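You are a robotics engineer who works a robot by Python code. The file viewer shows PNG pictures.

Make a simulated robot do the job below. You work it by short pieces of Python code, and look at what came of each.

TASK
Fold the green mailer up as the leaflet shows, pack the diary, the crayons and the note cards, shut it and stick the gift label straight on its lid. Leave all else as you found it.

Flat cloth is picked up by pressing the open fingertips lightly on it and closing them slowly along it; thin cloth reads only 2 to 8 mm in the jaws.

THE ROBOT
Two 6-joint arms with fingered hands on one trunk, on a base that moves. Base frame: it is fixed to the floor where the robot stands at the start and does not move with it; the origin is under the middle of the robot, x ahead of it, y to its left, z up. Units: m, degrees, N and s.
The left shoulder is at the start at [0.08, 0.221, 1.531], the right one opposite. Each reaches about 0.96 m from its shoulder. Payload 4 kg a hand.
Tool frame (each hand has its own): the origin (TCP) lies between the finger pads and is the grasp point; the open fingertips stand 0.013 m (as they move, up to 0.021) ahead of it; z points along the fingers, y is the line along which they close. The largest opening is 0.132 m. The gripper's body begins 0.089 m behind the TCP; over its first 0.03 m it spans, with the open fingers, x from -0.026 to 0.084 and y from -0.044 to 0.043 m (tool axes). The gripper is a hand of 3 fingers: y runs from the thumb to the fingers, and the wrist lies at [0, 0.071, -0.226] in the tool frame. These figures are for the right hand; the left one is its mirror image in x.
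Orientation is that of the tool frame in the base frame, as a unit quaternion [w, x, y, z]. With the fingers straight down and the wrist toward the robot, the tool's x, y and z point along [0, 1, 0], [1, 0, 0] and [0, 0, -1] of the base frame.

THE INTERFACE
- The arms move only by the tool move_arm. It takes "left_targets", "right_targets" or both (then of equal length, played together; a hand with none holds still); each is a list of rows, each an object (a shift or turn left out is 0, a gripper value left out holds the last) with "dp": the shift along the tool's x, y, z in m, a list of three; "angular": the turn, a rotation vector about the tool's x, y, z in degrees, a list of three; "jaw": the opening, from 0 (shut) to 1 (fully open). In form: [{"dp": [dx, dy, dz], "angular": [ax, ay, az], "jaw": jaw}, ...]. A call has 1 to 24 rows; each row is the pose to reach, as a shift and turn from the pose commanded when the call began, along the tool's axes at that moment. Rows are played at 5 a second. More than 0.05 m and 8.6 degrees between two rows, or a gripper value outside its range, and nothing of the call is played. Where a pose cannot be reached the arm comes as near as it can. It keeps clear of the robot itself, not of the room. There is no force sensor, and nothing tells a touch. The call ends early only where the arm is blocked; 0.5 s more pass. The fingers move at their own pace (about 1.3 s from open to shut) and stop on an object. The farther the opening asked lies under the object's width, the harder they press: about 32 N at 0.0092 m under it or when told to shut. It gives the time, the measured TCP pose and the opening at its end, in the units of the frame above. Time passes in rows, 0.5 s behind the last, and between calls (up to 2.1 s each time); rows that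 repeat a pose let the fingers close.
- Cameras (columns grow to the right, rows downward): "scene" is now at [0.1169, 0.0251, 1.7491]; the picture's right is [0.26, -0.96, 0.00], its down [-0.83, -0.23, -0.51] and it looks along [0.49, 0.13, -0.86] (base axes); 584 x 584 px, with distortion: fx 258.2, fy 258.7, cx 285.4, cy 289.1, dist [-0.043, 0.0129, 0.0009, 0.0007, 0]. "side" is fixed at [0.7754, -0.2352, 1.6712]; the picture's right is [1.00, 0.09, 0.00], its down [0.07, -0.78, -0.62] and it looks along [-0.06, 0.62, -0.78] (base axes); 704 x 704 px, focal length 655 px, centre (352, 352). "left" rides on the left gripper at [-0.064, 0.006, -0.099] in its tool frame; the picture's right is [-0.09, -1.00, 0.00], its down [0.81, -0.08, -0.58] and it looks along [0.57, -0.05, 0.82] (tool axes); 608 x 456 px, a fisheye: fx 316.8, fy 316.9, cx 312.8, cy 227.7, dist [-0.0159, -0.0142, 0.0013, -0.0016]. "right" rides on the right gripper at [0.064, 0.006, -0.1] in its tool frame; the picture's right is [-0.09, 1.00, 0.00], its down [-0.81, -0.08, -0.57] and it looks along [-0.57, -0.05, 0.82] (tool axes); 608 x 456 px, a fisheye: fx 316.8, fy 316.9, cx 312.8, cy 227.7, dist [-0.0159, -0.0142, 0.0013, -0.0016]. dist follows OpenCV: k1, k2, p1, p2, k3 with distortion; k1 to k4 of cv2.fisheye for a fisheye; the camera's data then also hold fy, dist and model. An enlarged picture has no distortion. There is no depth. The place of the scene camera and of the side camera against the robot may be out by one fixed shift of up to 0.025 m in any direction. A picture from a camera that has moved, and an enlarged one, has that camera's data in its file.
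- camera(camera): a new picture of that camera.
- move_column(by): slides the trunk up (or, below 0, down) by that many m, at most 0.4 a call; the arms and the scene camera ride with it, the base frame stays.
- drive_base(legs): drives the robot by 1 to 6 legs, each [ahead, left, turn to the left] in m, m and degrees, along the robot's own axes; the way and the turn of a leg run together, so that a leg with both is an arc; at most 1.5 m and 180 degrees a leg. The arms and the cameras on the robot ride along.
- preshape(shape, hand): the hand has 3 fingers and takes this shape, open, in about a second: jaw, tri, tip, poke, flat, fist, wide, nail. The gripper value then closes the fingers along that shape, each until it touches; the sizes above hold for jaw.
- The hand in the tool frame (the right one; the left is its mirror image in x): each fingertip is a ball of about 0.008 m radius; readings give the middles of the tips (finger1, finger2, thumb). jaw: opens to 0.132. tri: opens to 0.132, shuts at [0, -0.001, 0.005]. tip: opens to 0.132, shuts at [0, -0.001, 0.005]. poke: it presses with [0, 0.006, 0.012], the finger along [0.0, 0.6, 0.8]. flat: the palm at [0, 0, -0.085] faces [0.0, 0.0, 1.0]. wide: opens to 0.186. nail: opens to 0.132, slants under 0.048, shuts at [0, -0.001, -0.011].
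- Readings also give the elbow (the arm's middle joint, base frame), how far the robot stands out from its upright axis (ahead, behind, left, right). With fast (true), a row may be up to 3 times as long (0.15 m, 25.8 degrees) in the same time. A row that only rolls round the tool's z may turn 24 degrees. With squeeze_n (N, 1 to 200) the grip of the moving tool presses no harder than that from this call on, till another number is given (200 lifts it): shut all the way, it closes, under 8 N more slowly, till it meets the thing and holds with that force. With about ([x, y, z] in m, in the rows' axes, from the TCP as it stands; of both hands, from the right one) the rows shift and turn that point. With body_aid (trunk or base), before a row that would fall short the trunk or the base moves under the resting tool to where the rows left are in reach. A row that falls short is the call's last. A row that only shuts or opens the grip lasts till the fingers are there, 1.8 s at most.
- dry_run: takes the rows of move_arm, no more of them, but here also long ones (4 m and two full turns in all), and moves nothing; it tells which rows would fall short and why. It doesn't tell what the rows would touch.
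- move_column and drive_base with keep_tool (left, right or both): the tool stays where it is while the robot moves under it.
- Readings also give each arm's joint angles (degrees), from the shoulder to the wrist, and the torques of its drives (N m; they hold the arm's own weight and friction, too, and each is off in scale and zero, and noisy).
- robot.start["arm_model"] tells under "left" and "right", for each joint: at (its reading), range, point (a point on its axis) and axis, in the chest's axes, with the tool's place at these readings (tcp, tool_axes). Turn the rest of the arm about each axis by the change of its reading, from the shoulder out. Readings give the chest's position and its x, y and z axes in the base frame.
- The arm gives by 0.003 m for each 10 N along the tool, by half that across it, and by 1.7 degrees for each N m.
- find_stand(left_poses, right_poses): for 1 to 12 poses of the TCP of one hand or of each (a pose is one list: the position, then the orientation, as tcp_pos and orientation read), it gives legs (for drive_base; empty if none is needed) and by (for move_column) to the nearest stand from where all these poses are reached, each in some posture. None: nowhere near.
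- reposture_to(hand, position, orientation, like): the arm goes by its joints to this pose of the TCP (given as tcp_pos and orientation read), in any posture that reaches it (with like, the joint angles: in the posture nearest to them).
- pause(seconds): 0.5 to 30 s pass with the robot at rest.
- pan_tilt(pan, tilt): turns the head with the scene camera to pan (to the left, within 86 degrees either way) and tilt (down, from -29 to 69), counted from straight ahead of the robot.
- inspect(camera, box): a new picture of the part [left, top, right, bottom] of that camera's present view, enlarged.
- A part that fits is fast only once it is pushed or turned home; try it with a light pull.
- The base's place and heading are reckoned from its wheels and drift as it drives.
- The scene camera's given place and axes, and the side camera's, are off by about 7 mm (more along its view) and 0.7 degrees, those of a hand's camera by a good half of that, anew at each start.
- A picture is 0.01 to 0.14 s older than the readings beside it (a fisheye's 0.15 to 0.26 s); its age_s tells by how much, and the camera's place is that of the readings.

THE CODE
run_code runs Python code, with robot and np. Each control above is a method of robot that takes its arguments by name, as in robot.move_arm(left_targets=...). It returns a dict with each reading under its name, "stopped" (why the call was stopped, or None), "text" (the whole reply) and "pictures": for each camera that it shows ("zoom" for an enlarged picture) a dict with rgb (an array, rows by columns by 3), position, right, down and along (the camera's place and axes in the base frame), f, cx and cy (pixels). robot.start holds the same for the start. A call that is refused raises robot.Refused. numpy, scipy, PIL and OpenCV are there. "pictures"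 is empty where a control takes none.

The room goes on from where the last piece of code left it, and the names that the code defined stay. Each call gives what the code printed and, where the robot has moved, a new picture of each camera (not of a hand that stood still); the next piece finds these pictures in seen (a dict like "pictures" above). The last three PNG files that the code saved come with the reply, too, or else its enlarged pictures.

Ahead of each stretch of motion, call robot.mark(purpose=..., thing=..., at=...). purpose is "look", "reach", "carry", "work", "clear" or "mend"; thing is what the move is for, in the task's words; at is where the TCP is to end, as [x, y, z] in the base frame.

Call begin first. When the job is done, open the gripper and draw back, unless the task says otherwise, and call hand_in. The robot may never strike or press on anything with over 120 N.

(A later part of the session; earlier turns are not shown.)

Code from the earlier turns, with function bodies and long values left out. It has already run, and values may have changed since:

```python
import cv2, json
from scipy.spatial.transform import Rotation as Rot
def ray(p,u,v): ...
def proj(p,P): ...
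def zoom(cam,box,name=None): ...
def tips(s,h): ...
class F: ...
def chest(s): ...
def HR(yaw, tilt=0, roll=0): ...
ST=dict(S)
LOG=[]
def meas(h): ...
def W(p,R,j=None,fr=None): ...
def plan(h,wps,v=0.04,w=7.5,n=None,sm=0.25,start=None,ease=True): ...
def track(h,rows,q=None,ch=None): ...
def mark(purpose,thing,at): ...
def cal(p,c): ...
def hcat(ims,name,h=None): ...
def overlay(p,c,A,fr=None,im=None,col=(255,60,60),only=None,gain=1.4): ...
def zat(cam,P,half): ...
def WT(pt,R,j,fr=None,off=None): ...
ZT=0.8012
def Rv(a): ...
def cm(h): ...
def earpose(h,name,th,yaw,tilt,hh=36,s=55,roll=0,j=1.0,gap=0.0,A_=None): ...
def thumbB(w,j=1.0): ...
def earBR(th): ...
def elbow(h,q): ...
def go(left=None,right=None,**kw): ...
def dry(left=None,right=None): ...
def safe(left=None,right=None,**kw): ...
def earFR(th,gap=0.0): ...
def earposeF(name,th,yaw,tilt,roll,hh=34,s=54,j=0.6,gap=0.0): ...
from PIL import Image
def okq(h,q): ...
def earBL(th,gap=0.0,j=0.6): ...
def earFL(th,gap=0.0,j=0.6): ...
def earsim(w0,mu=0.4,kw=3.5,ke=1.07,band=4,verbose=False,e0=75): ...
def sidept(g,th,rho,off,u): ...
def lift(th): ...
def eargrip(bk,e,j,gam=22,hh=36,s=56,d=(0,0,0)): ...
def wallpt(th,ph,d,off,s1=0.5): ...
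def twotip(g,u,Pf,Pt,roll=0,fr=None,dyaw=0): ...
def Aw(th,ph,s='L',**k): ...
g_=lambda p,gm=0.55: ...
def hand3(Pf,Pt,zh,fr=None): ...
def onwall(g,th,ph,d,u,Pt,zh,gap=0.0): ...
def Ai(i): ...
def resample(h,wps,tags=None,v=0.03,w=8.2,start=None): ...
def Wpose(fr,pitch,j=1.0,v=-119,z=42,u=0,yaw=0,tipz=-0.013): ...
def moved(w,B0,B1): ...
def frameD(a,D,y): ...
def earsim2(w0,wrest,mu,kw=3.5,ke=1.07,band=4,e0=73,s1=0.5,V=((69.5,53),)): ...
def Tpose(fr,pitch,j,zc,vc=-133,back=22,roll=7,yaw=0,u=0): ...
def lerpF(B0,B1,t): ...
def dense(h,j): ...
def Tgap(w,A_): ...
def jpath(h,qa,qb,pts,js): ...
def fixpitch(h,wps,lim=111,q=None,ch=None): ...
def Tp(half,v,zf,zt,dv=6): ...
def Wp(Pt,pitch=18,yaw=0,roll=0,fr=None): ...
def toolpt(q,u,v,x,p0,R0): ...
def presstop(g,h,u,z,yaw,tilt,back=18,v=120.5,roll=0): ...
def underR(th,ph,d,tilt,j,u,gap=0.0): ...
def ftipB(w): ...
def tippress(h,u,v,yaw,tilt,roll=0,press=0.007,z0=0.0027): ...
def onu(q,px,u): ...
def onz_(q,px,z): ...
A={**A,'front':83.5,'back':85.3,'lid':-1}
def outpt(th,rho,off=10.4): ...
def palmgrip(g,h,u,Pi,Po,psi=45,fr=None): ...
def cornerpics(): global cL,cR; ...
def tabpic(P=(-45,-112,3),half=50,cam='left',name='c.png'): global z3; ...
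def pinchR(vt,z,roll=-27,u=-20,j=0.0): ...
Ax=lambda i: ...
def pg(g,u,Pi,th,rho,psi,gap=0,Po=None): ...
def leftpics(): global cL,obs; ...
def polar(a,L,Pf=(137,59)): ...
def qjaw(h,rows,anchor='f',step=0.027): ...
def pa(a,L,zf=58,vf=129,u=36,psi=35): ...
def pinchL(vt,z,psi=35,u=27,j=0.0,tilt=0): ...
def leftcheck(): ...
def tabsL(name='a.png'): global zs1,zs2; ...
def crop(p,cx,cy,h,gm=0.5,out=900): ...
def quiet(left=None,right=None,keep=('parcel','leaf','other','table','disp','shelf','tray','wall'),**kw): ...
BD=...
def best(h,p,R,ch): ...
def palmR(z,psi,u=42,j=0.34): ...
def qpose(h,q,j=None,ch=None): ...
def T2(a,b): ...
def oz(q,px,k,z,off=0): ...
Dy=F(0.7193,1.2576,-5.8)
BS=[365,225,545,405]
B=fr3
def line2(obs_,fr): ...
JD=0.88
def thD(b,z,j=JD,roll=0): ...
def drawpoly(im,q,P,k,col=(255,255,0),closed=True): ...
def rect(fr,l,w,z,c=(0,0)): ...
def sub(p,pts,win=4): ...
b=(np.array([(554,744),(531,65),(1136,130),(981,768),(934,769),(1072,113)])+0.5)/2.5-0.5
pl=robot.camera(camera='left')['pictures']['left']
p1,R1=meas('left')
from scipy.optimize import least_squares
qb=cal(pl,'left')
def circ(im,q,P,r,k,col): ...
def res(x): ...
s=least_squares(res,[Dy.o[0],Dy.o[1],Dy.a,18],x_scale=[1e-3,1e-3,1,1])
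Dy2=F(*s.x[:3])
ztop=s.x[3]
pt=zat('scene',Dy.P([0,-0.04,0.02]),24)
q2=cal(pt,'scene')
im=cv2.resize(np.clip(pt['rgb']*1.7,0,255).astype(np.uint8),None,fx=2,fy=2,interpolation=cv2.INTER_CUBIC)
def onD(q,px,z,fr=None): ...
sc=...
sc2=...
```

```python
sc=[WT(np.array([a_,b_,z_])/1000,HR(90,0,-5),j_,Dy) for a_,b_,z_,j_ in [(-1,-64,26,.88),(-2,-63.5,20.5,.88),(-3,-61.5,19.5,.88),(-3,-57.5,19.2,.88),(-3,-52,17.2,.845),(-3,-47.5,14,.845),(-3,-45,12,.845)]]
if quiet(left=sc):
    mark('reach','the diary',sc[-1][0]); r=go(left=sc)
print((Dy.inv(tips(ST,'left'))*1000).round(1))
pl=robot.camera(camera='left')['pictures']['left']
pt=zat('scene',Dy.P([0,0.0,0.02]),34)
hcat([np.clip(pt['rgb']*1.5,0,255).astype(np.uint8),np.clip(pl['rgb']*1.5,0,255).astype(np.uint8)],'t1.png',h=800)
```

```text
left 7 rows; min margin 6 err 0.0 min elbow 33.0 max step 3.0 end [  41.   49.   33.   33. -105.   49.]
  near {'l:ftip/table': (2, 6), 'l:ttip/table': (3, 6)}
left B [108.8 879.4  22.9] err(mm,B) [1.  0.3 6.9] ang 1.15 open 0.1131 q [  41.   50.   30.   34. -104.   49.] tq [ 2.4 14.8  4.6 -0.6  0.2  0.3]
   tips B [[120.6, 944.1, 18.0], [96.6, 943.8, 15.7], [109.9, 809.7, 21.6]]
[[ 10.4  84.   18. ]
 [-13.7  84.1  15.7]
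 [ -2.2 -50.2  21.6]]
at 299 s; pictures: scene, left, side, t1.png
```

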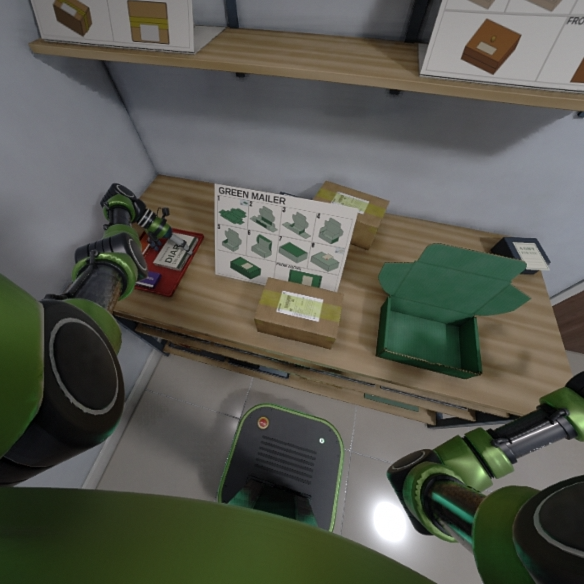

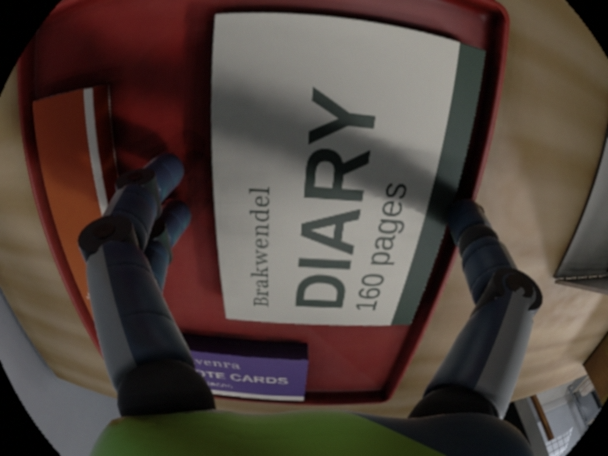

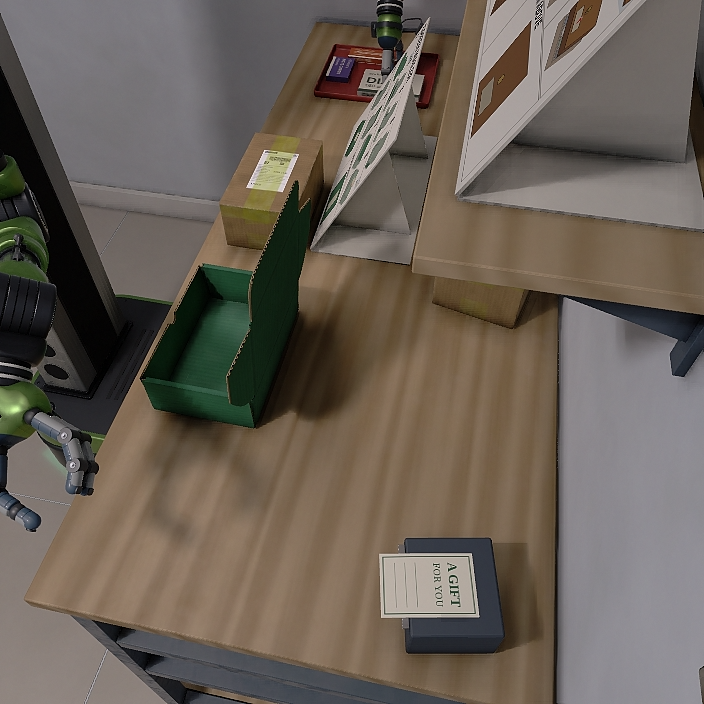

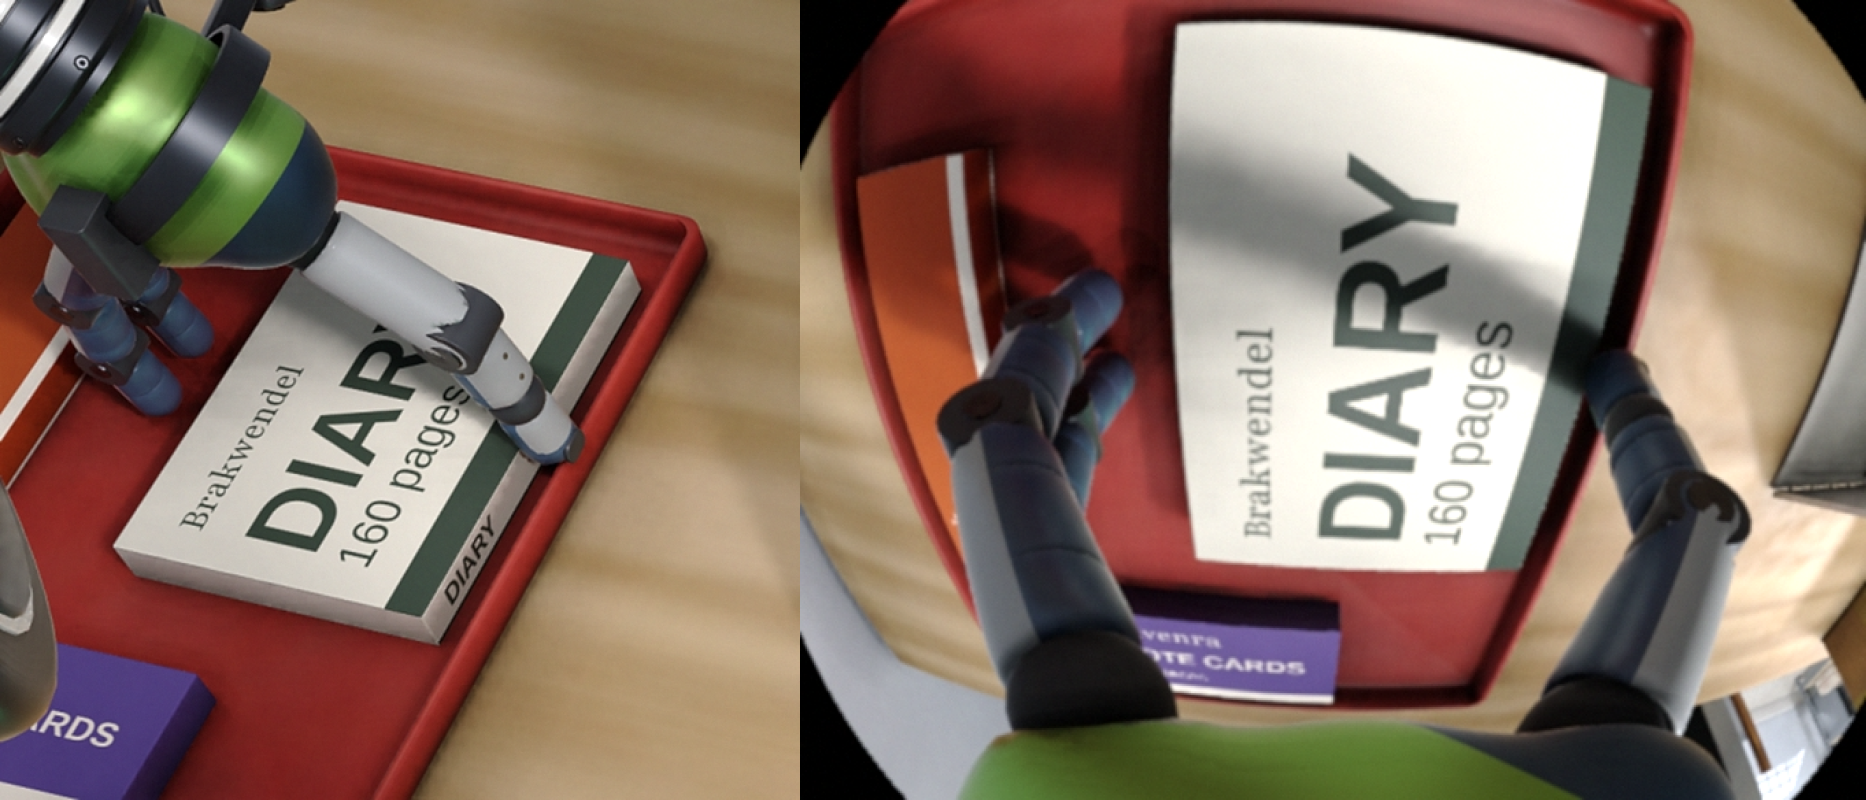

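```python
qc=cal(pl,'left'); k=800/456
def px(u,v): return (np.array([u-800,v])+0.5)/k-0.5
c4=np.array([px(1196,559),px(1178,23),px(1652,92),px(1522,569)])
def fitD(q,c4,x0=None):
    def res(x):
        fr=F(x[0],x[1],x[2]); P=fr.P(np.array([[-74,52.5,x[3]],[74,52.5,x[3]],[74,-52.5,x[3]],[-74,-52.5,x[3]]])/1000)
        return (proj(q,P)-c4).ravel()
    s=least_squares(res,[Dy.o[0],Dy.o[1],Dy.a,18],x_scale=[1e-3,1e-3,1,1]); print(s.x.round(4),s.fun.round(1),(Dy.inv([s.x[0],s.x[1],ZT])*1000).round(1)); return s.x
xD=fitD(qc,c4)
print('crayon',onD(qc,px(994,149),16.5),onD(qc,px(858,179),16.5),'cards',onD(qc,px(1339,626),16.5), 'leaf',onD(qc,px(1775,490),0),onD(qb,(np.array((1328,678))+.5)/2.5-.5,0))
p1,R1=meas('left'); print('camtool',R1.T@(qc['position']-p1)*1000)
pz=zat('left',tips(ST,'left')[2],55); pt=zat('scene',Dy.P([0,-0.04,0.02]),24)
hcat([np.clip(pt['rgb']*1.7,0,255).astype(np.uint8),np.clip(pz['rgb']*2.2,0,255).astype(np.uint8)],'t1.png',h=900)
print(ST['left_fingertips'],ST['left_joint torques'],LOG[-2]['left_joint torques'])
```

```text
[ 0.7191  1.2691 -5.8275 18.1151] [ 0.3  0.4  1.   0.5 -0.2 -1.5 -1.   1. ] [-1.3 11.4  0. ]
crayon [ 47.7 111.5  16.5] [ 47.1 166.4  16.5] cards [-107.5   16.6   16.5] leaf [ -56.9 -170.5    0. ] [ -55.4 -167.8    0. ]
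camtool [ -66.36176463    8.52239007 -108.5696181 ]
[[-0.0125, 0.0646, 0.0048], [0.0117, 0.0648, 0.0049], [0.0002, -0.0696, 0.0027]] [2.45, 14.82, 0.69, 4.57, -0.64, 0.17, 0.3] [1.91, 19.7, 0.69, 9.04, 0.66, -0.22, 0.15]
at 299 s; pictures: t1.png
```

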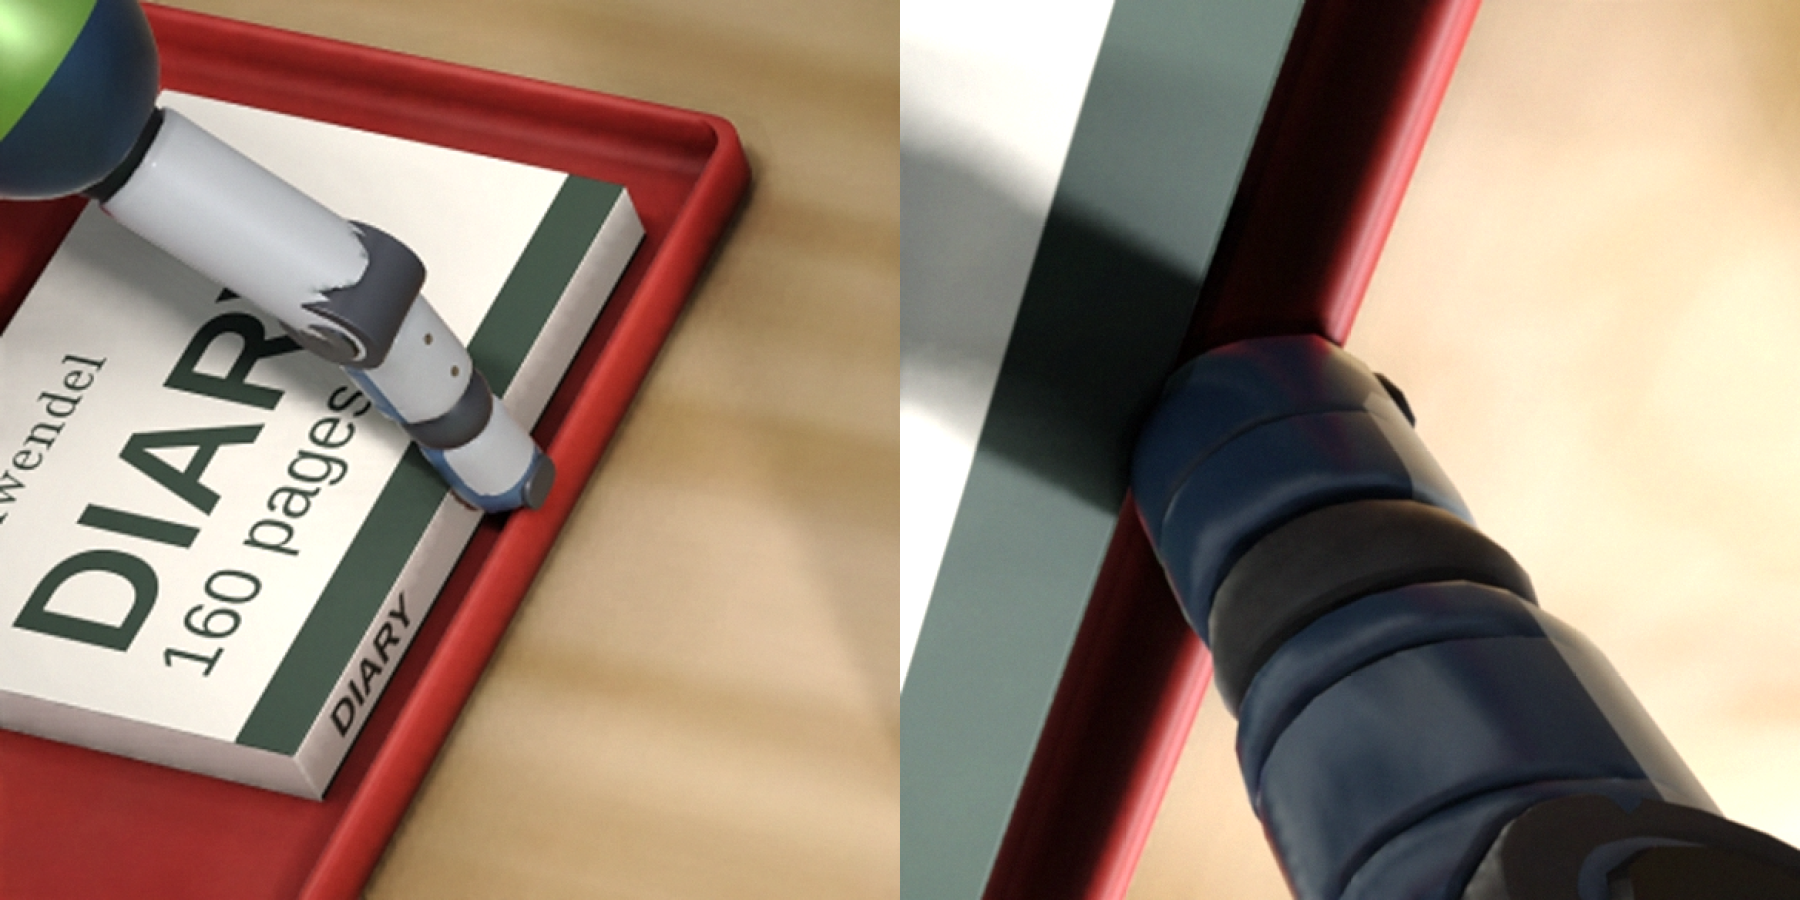

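```python
sc=[WT(np.array([a_,b_,z_])/1000,HR(90,0,-5),j_,Dy) for a_,b_,z_,j_ in [(-3,-46,20,.845),(-3,-44.5,21.8,.845),(-3,-41.5,21.3,.845),(-3.5,-39,19,.845),(-4,-38,15.5,.845),(-4,-38,13.5,.845)]]
if quiet(left=sc):
    mark('mend','the diary',sc[-1][0]); r=go(left=sc)
print((Dy.inv(tips(ST,'left'))*1000).round(1))
pl=robot.camera(camera='left')['pictures']['left']
pt=zat('scene',Dy.P([0,0.0,0.02]),34)
hcat([np.clip(pt['rgb']*1.5,0,255).astype(np.uint8),np.clip(pl['rgb']*1.5,0,255).astype(np.uint8)],'t1.png',h=800)
```

```text
left 6 rows; min margin 9 err 0.0 min elbow 29.0 max step 5.0 end [  42.   51.   29.   33. -104.   48.]
  near {'l:ttip/table': (4, 5), 'l:ftip/table': (3, 5)}
left B [107.2 886.1  23.4] err(mm,B) [0.5 0.1 5.9] ang 1.06 open 0.1109 q [  42.   52.   28.   34. -104.   48.] tq [ 3.9 16.6  4.4 -0.9  0.4  0.2]
   tips B [[118.6, 949.1, 18.4], [95.1, 949.5, 15.7], [108.3, 820.2, 21.4]]
[[  8.4  89.1  18.4]
 [-15.1  89.8  15.7]
 [ -3.6 -39.7  21.4]]
at 301 s; pictures: scene, left, side, t1.png
```

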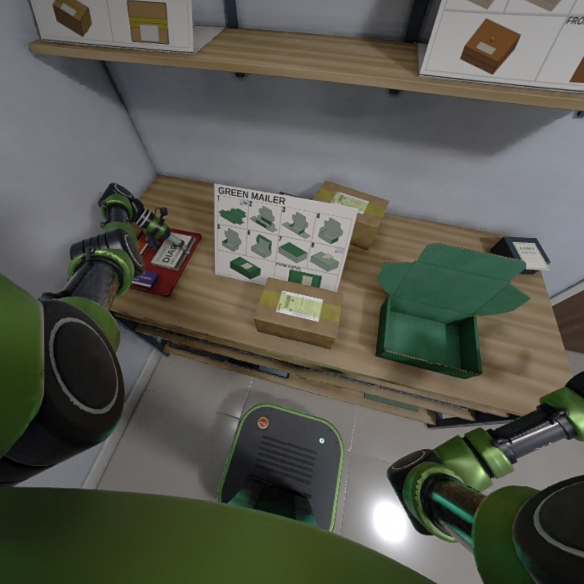

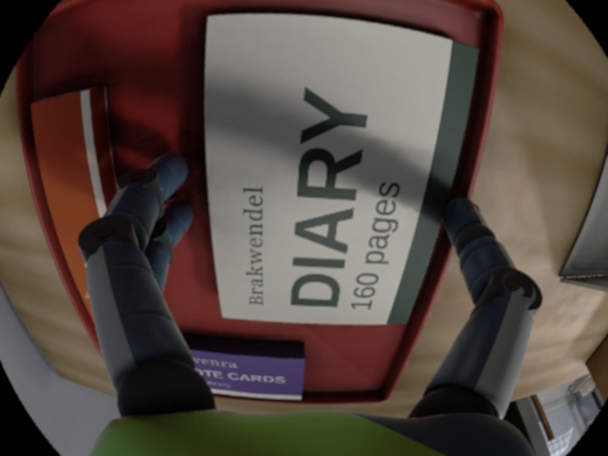

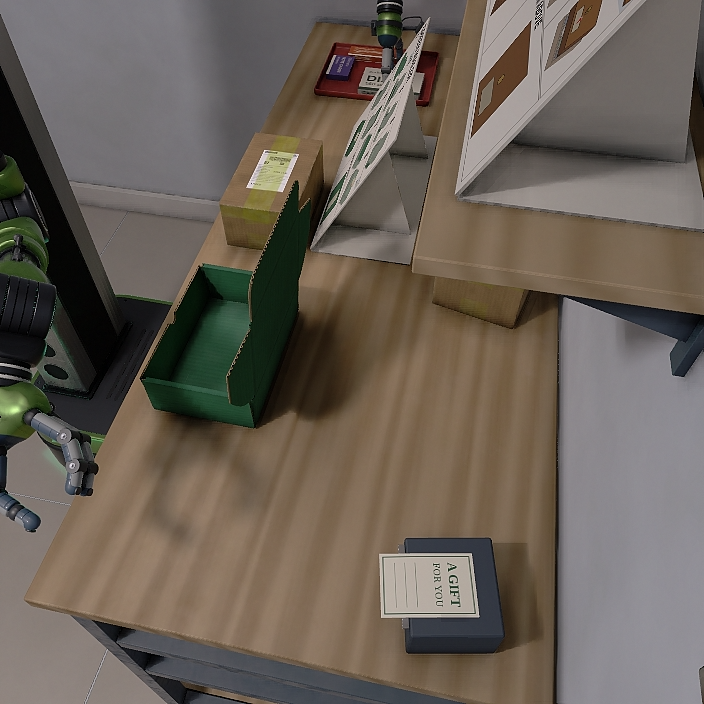

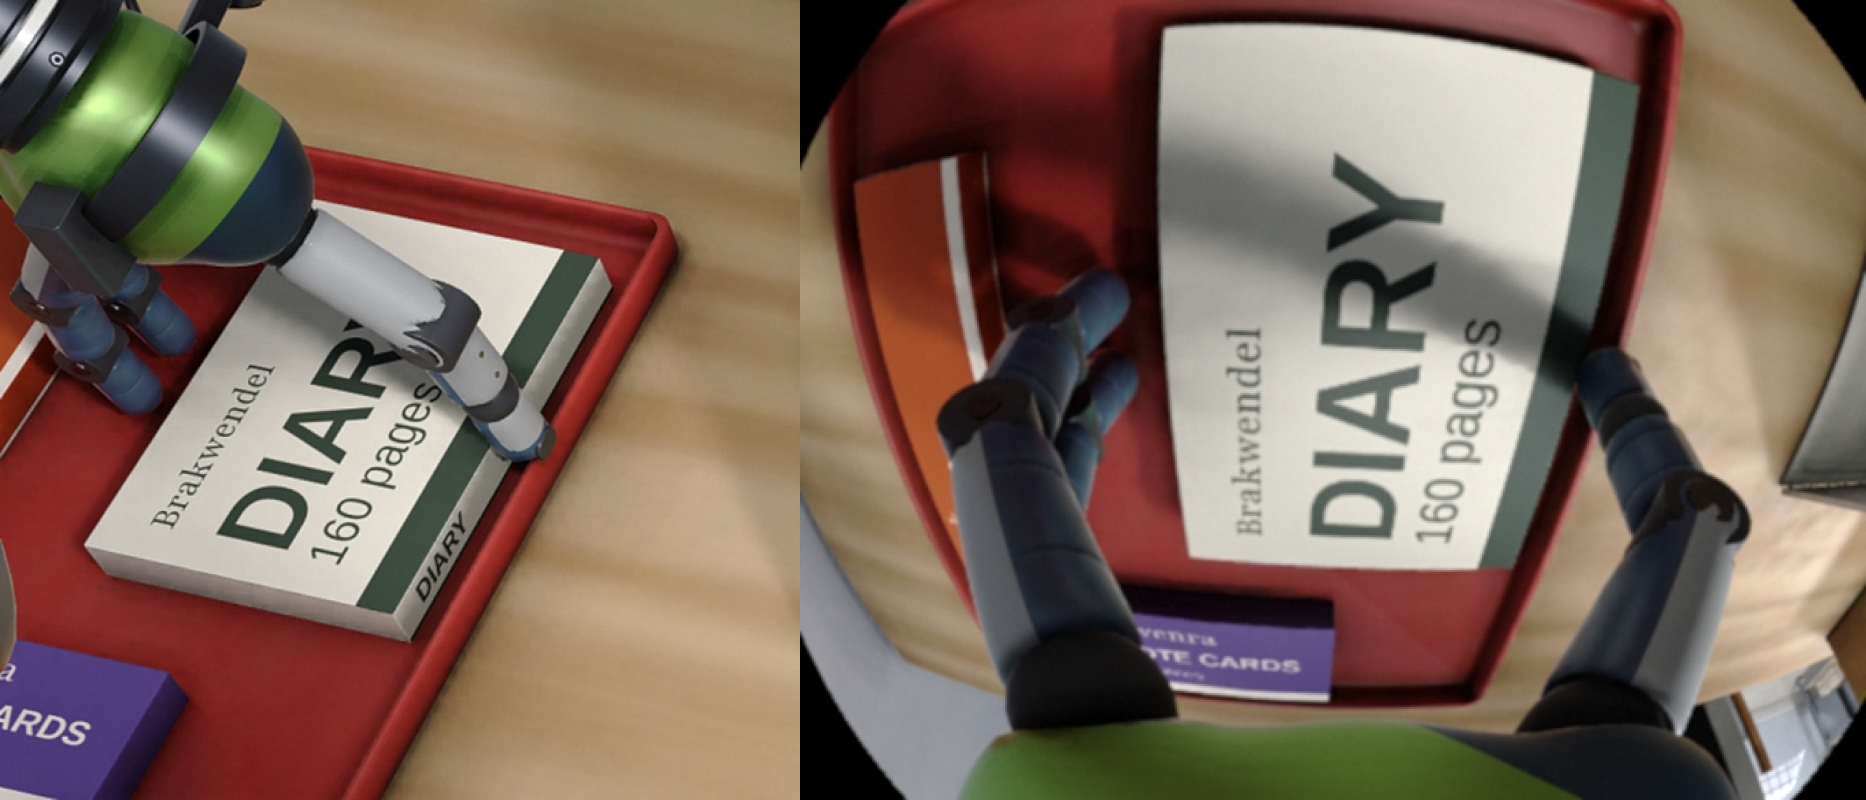

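```python
sc=[WT(np.array([a_,b_,z_])/1000,HR(90,0,-5),.845,Dy) for a_,b_,z_ in [(-3.5,-41,16),(-3,-47,17.5),(-2.5,-53,17.5),(-2,-57,17.5),(-2,-58,18.5),(-2,-57,22.5),(-2,-56.5,23.3),(-2,-55.5,23.3),(-2,-53,23.1),(-2,-50,22.8),(-2,-47,22.3),(-2,-44.5,21.3)]]
if quiet(left=sc):
    mark('mend','the diary',sc[-1][0]); r=go(left=sc)
print((Dy.inv(tips(ST,'left'))*1000).round(1))
pl=robot.camera(camera='left')['pictures']['left']
pt=zat('scene',Dy.P([0,0.0,0.02]),34)
hcat([np.clip(pt['rgb']*1.5,0,255).astype(np.uint8),np.clip(pl['rgb']*1.5,0,255).astype(np.uint8)],'t1.png',h=800)
```

```text
left 12 rows; min margin 7 err 0.0 min elbow 31.0 max step 3.0 end [  41.   49.   34.   33. -106.   50.]
  near {'l:ttip/table': (7, 0), 'l:ftip/table': (6, 0)}
left B [108.8 879.5  25. ] err(mm,B) [-0.  -0.1 -0.3] ang 0.09 open 0.1108 q [  41.   49.   34.   34. -106.   50.] tq [ 2.2 20.6  9.1  0.3 -0.2  0.1]
   tips B [[120.5, 942.5, 21.1], [97.0, 943.0, 18.5], [110.2, 814.8, 21.8]]
[[ 10.2  82.4  21.1]
 [-13.3  83.3  18.5]
 [ -1.8 -45.1  21.8]]
at 304 s; pictures: scene, left, side, t1.png
```

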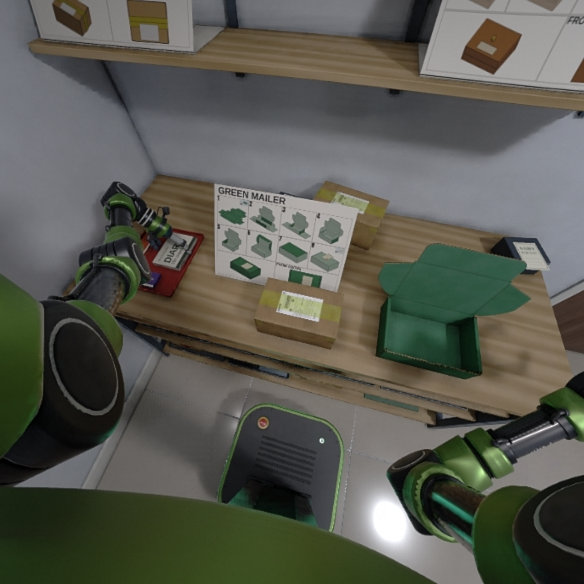

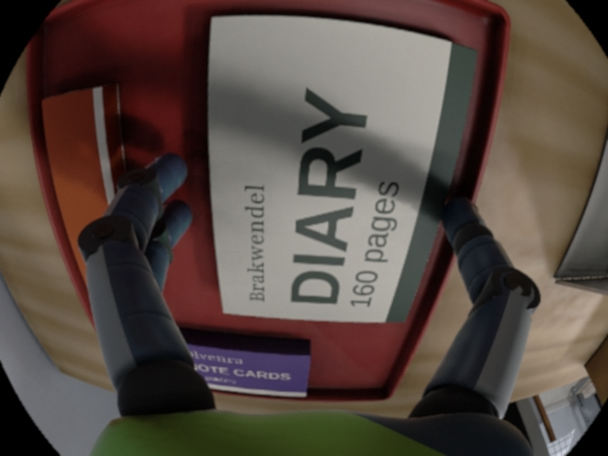

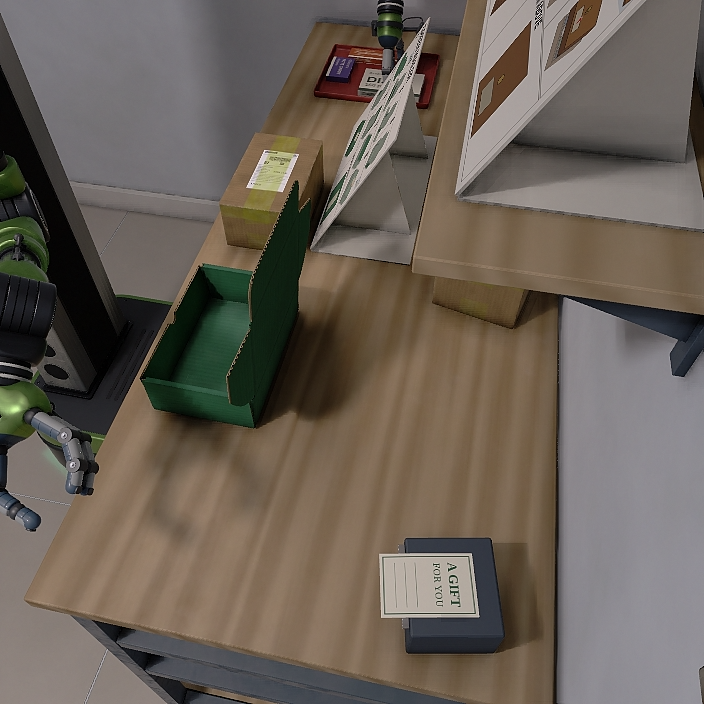

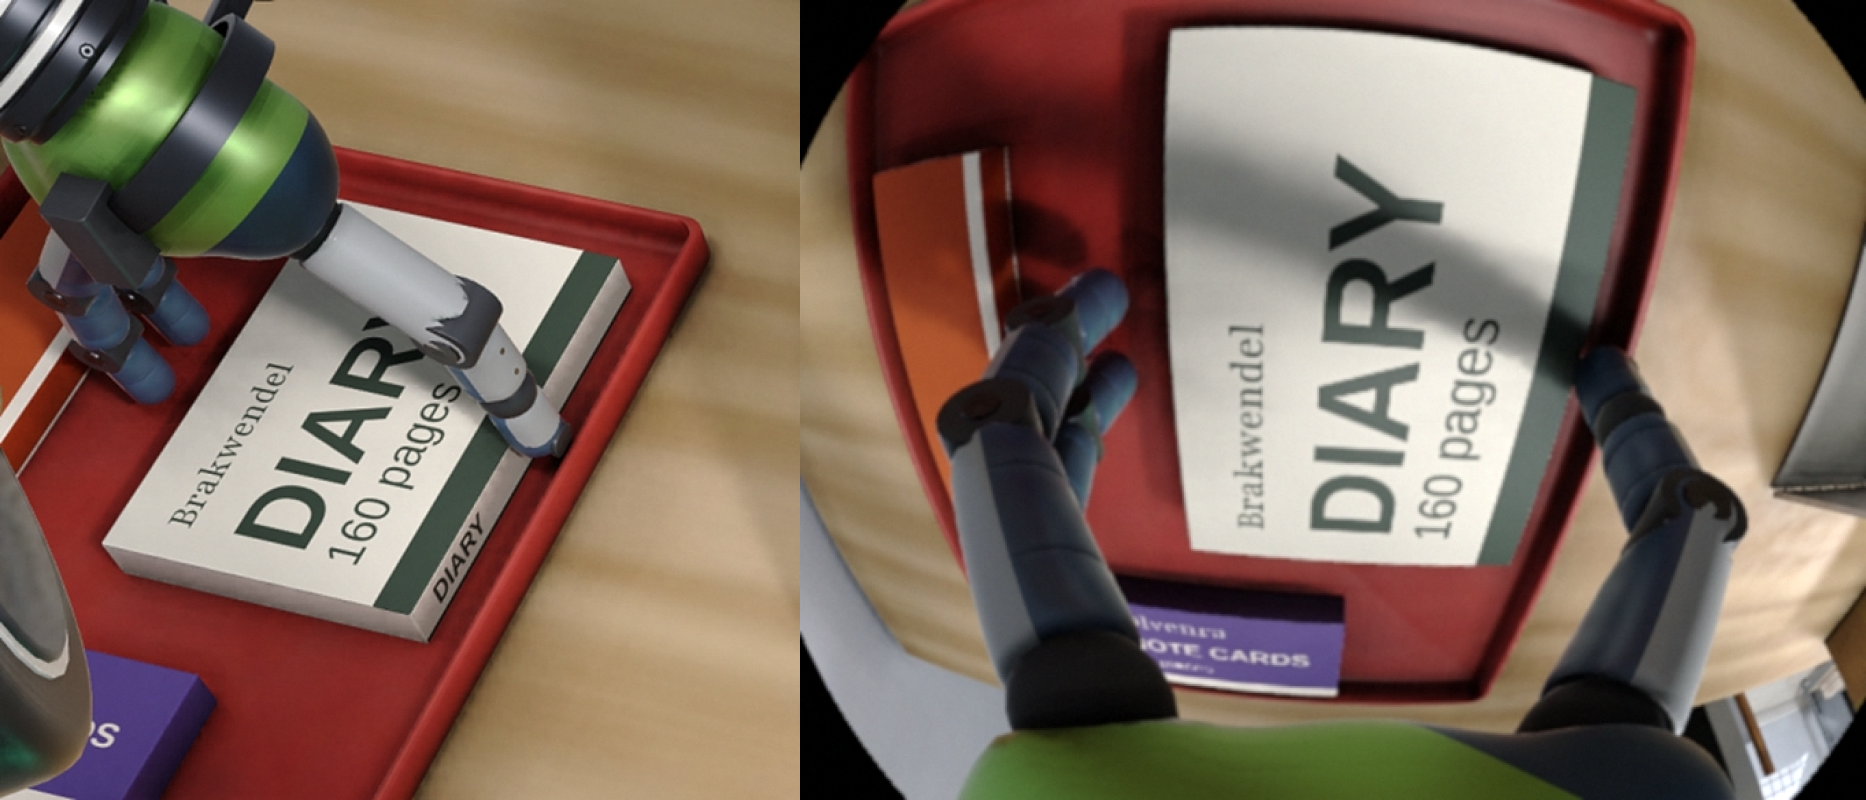

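```python
sc=[WT(np.array([a_,b_,z_])/1000,HR(90,0,-5),.845,Dy) for a_,b_,z_ in [(-2,-42,21.5),(-2.5,-39.5,21.2),(-3,-38,20),(-3.5,-37.5,17.5),(-4,-37.5,15),(-4,-37.5,13.6)]]
if quiet(left=sc):
    mark('reach','the diary',sc[-1][0]); r=go(left=sc)
print((Dy.inv(tips(ST,'left'))*1000).round(1))
pl=robot.camera(camera='left')['pictures']['left']
pt=zat('scene',Dy.P([0,0.0,0.02]),34)
hcat([np.clip(pt['rgb']*1.5,0,255).astype(np.uint8),np.clip(pl['rgb']*1.5,0,255).astype(np.uint8)],'t1.png',h=800)
```

```text
left 6 rows; min margin 9 err 0.0 min elbow 29.0 max step 1.0 end [  42.   51.   29.   33. -103.   48.]
  near {'l:ftip/table': (4, 5), 'l:ttip/table': (5, 5)}
left B [106.2 887.3  17.7] err(mm,B) [-0.5  0.8  0.1] ang 0.23 open 0.1127 q [  42.   51.   28.   33. -103.   48.] tq [ 1.8 22.   9.2  0.7 -0.4  0.2]
   tips B [[117.9, 950.4, 13.9], [94.4, 950.9, 11.3], [107.9, 822.5, 13.5]]
[[  7.7  90.4  13.9]
 [-15.7  91.2  11.3]
 [ -4.  -37.3  13.5]]
at 307 s; pictures: scene, left, side, t1.png
```

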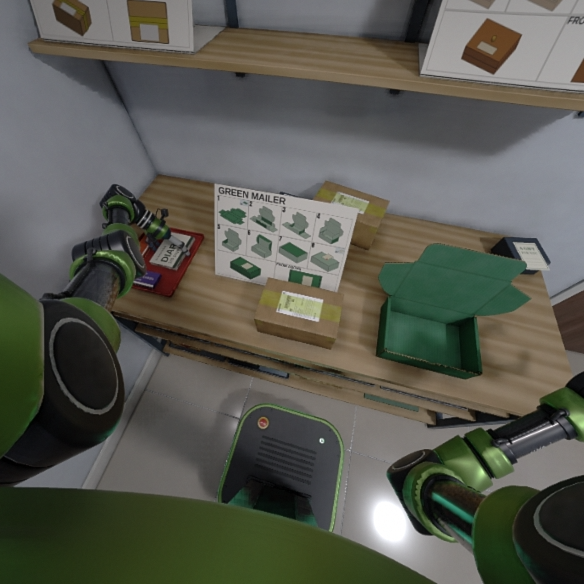

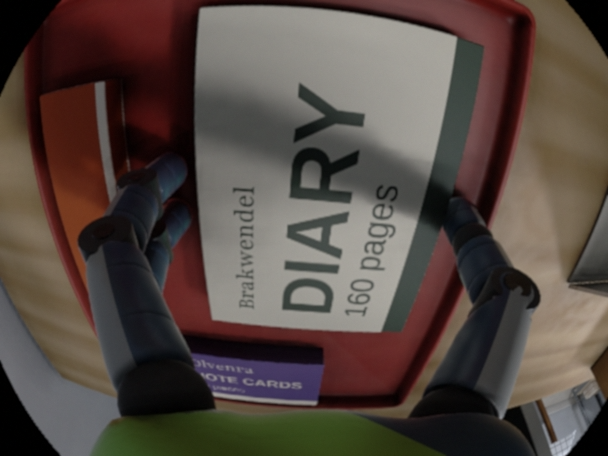

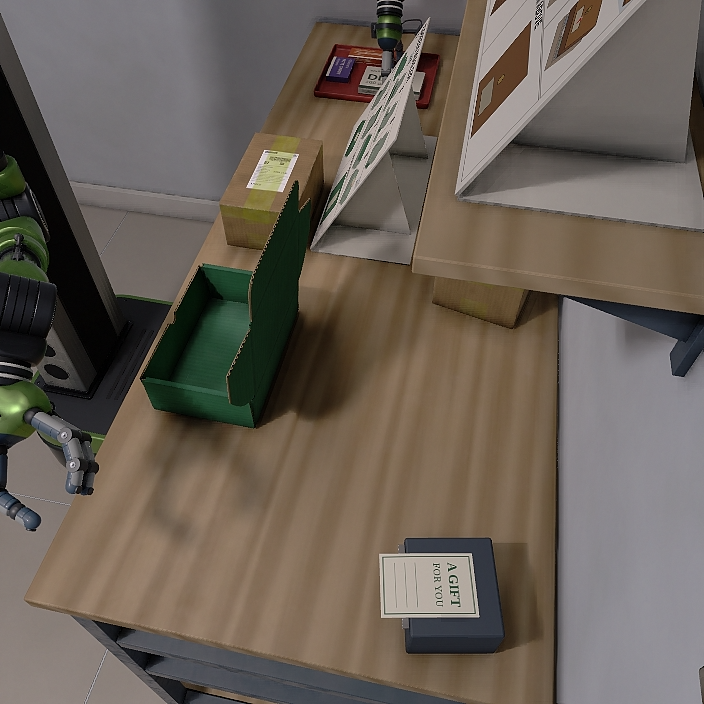

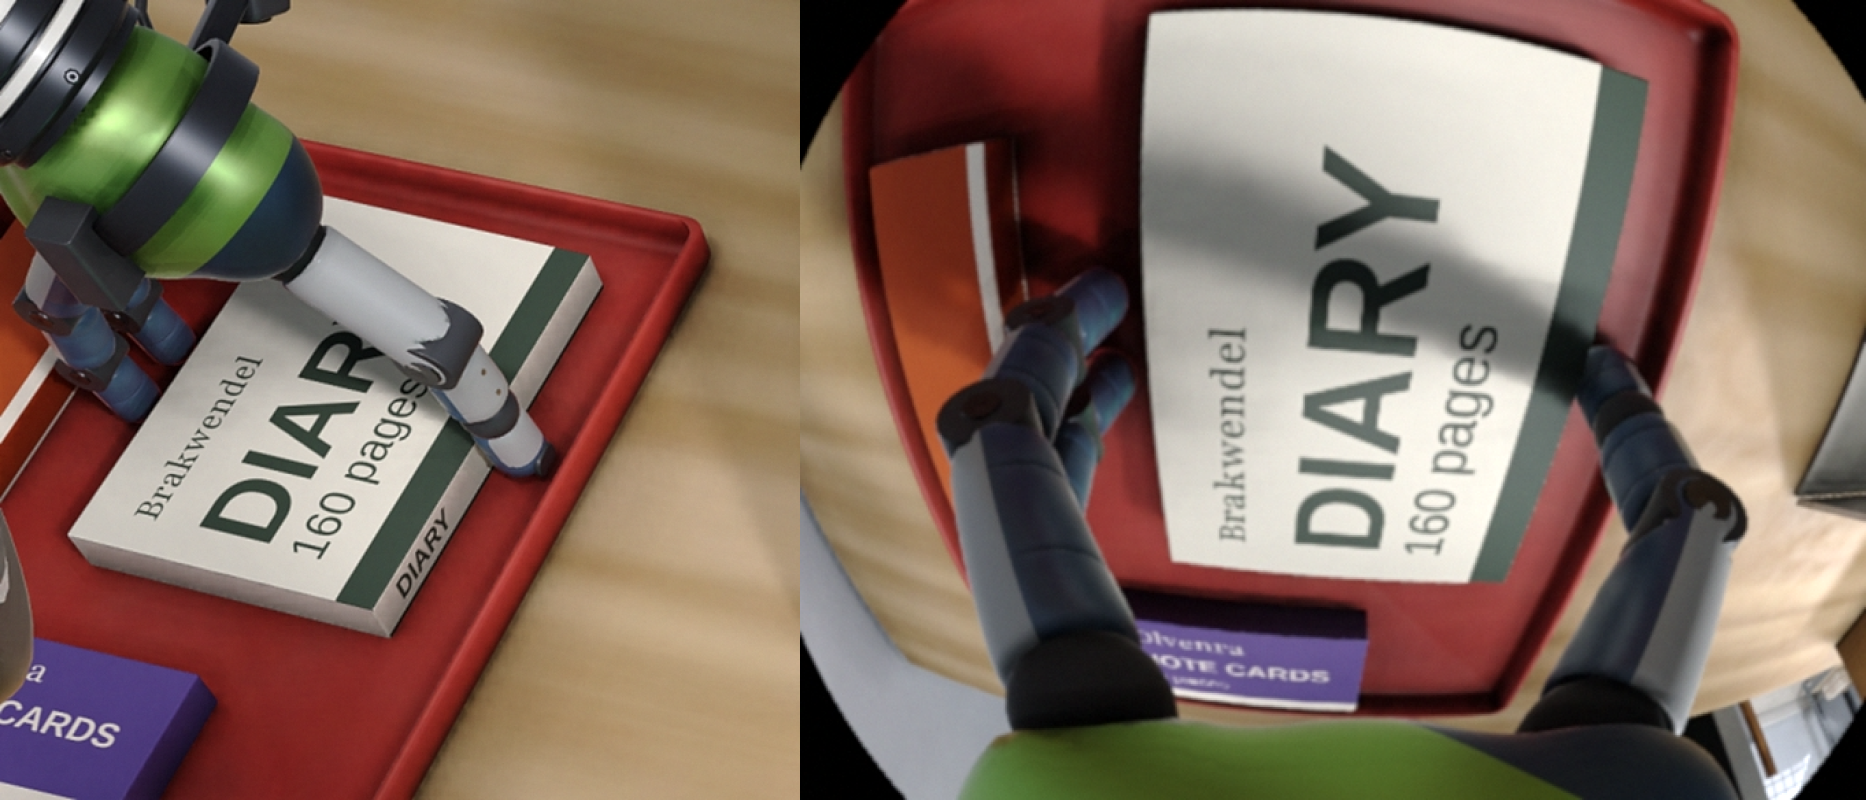

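```python
c=cm('left'); 
mark('reach','the diary',c[0]); r=go(left=[[c[0],c[1],0.66]],squeeze_n=16)
print(ST['left_fingertips'])
if 0.099<ST['left_opening']<0.111:
    w=[c[0]+Dy.R@np.array([-0.006,-0.008,0.030]),c[1],0.66]
    rows=fixpitch('left',plan('left',[[c[0]+np.array([0,0,0.012]),c[1],0.66],w],v=0.012))
    if quiet(left=rows):
        mark('carry','the diary',rows[-1][0]); r=go(left=rows)
print(ST['left_fingertips'])
pl=robot.camera(camera='left')['pictures']['left']
pt=zat('scene',Dy.P([0,0.0,0.04]),34)
hcat([np.clip(pt['rgb']*1.5,0,255).astype(np.uint8),np.clip(pl['rgb']*1.5,0,255).astype(np.uint8)],'t1.png',h=800)
```

```text
left B [107.8 886.3  19.4] err(mm,B) [ 1.1 -0.2  1.8] ang 0.16 open 0.1015 q [  42.   51.   29.   33. -103.   48.] tq [ 2.6 21.   7.4  0.7 -0.5  0.1]
   tips B [[119.3, 944.2, 15.4], [95.9, 944.8, 13.7], [109.5, 827.4, 14.0]]
[[-0.0119, 0.0578, 0.0052], [0.0116, 0.0586, 0.0049], [-0.0005, -0.0589, 0.0053]]
left 4 rows; min margin 4 err 0.0 min elbow 31.0 max step 6.0 end [  41.   45.   46.   35. -111.   57.]
  near {}
left B [102.8 878.1  48.5] err(mm,B) [ 2.  -0.4  0.9] ang 0.25 open 0.101 q [  41.   45.   46.   36. -111.   57.] tq [ 1.8 21.8  9.   0.7 -0.3  0.1]
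   tips B [[111.3, 936.5, 44.2], [87.8, 935.8, 42.6], [107.5, 819.3, 43.4]]
[[-0.0119, 0.0578, 0.0052], [0.0116, 0.0586, 0.0049], [-0.0005, -0.0589, 0.0053]]
at 310 s; pictures: scene, left, side, t1.png
```

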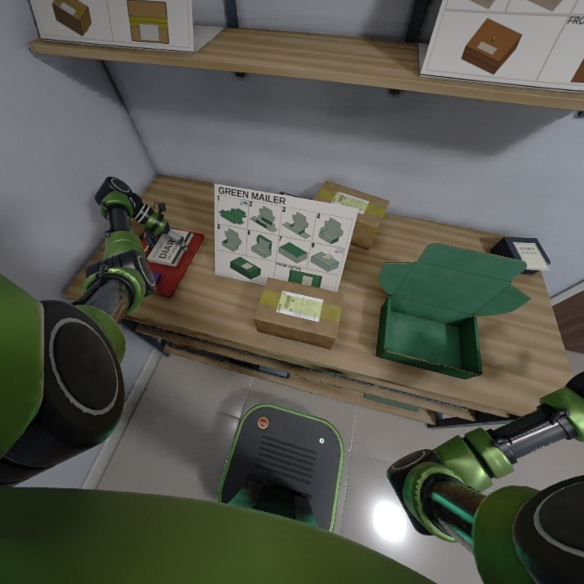

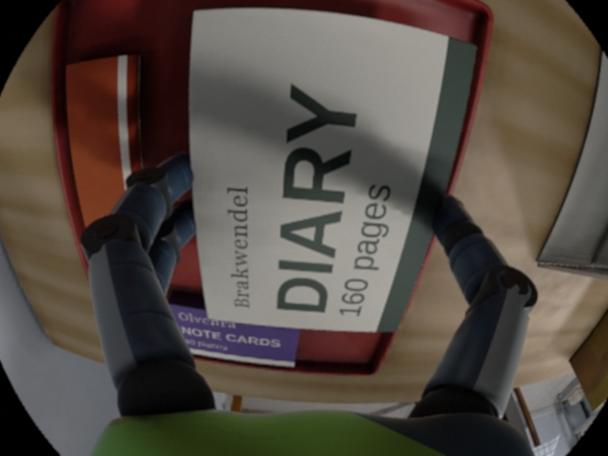

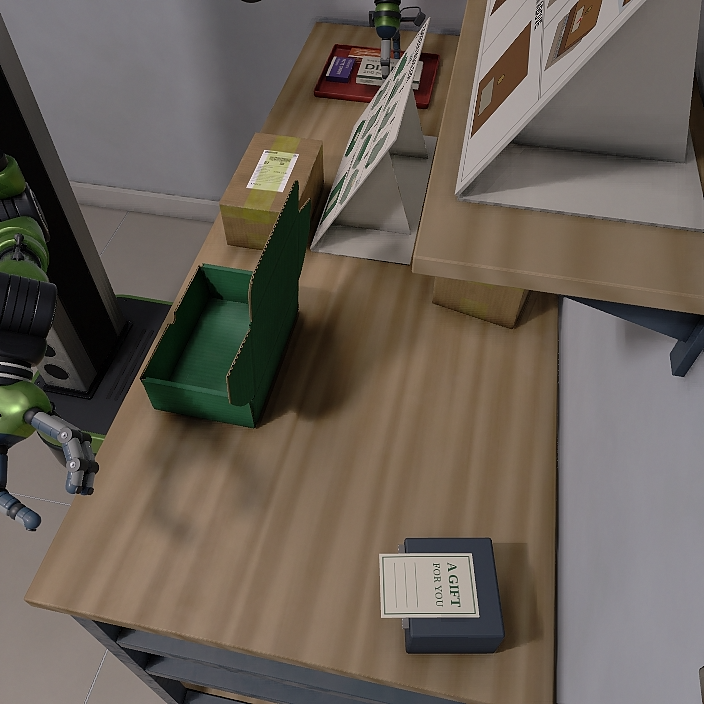

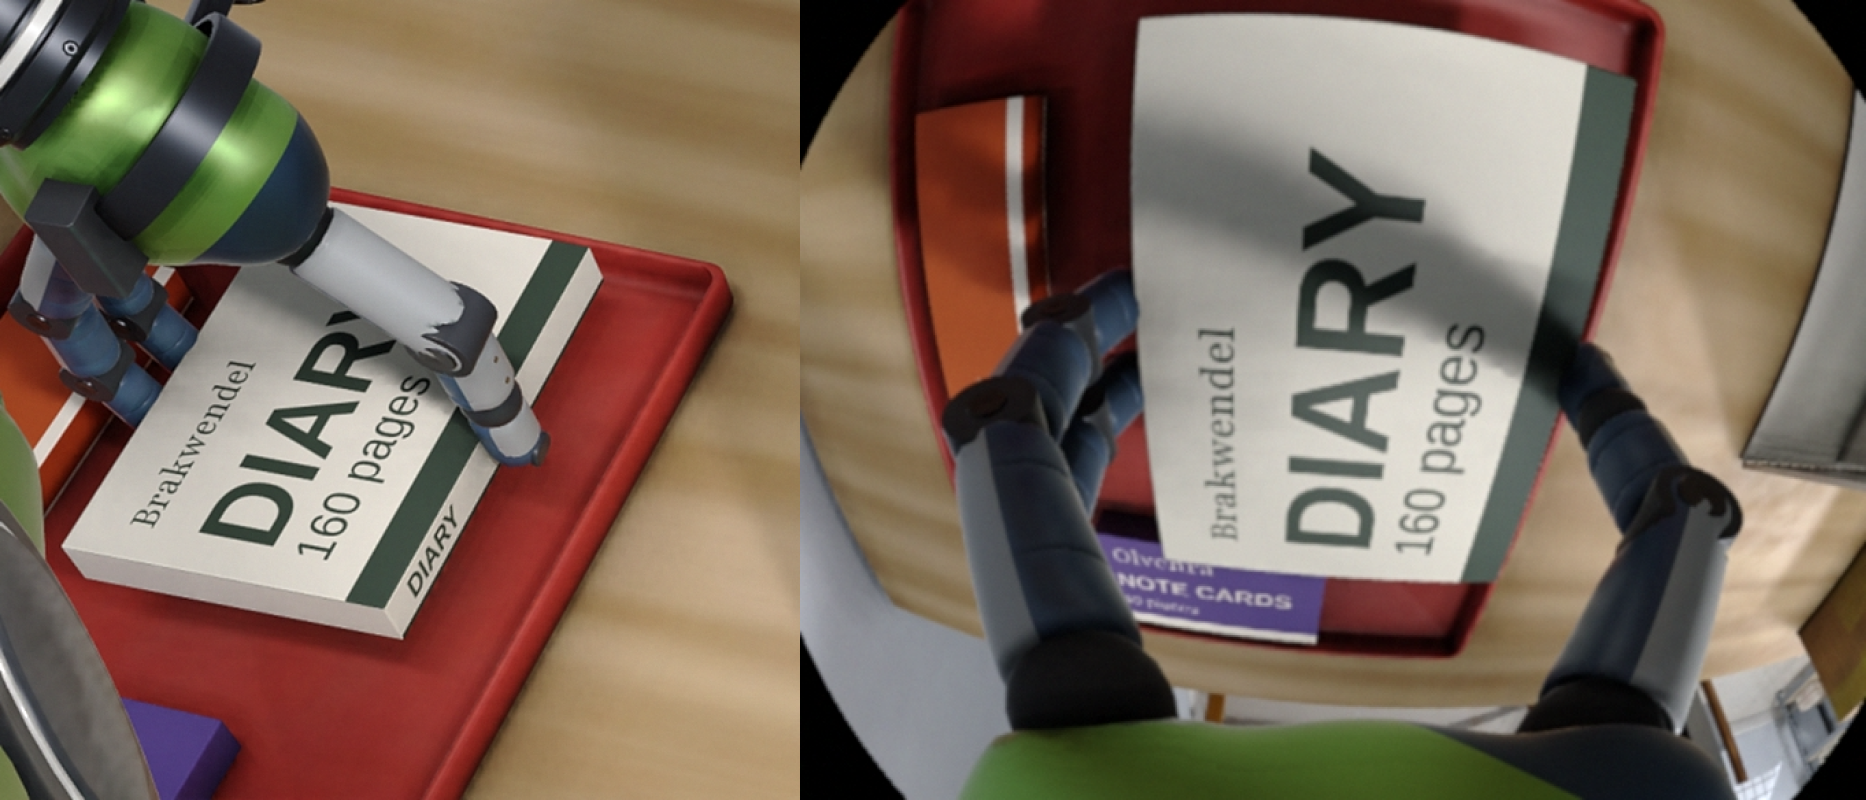

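```python
qd=cal(pl,'left'); p1,R1=meas('left'); pl_lift=pl
c4=np.array([px(1165,558),px(1140,19),px(1638,82),px(1497,583)])
def pnp_tool(q,c4,pts,p1,R1,x0):
    def res(x):
        P=(Rot.from_rotvec(x[3:]).as_matrix()@pts.T).T+x[:3]
        return (proj(q,p1+P@R1.T)-c4).ravel()
    s=least_squares(res,x0); print('tool mm',(s.x[:3]*1000).round(1),'rot',np.degrees(s.x[3:]).round(1),s.fun.round(1)); return s.x
# diary axes = tool axes: x = -a, y=+b, z down
ptsD=np.array([[74,52.5,0],[-74,52.5,0],[-74,-52.5,0],[74,-52.5,0]])/1000
xg=pnp_tool(qd,c4,ptsD,p1,R1,np.zeros(6)); print('camtool',R1.T@(qd['position']-p1)*1000)
RG=Rot.from_rotvec(xg[3:]).as_matrix()
def place(u,v,ztop,j=None,yaw=180):
    Rd=HR(yaw); R=Rd@RG.T
    return W(np.array([u,v,ztop])/1000-R@xg[:3],R,j)
for z in (17,60,120,160):
    w=place(0,-30,z); qq=best('left',w[0],w[1],chest(ST)); print(z,(B.inv(w[0])*1000).round(1),None if qq is None else qq.round(0))
print(B.o,B.a,A)
cs=[(zoom('scene',BS),'scene'),(zoom('side',BD),'side')]
hcat([overlay(p,c,A) for p,c in cs],'t1.png',h=800)
```

```text
tool mm [-1.2 -0.8  0.5] rot [0.5 4.6 1. ] [ 0.2  0.2  0.2  0.2  0.2 -0.4 -0.5 -0. ]
camtool [ -66.13245261    6.77049633 -108.66220959]
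17 [ -0.8 -31.2  17.4] None
60 [ -0.8 -31.2  60.4] [ -61.   53.    0.   32.  -38.  -72. -112.]
120 [ -0.8 -31.2 120.4] [ -61.   51.    0.   46.  -37.  -81. -119.]
160 [ -0.8 -31.2 160.4] [ -61.   52.    0.   51.  -36.  -86. -123.]
[0.5103104  0.41604973 0.8012    ] -6.565229502558677 {'front': 86, 'back': 87, 'lid': -2, 'wingR': 3, 'earFR': 90, 'earFL': 90, 'earBR': 90, 'earBL': 90, 'sideL': 90, 'topL': 90, 'wingL': -2, 'innerL': 90, 'sideR': 90, 'topR': 90, 'innerR': 90}
at 310 s; pictures: t1.png
```

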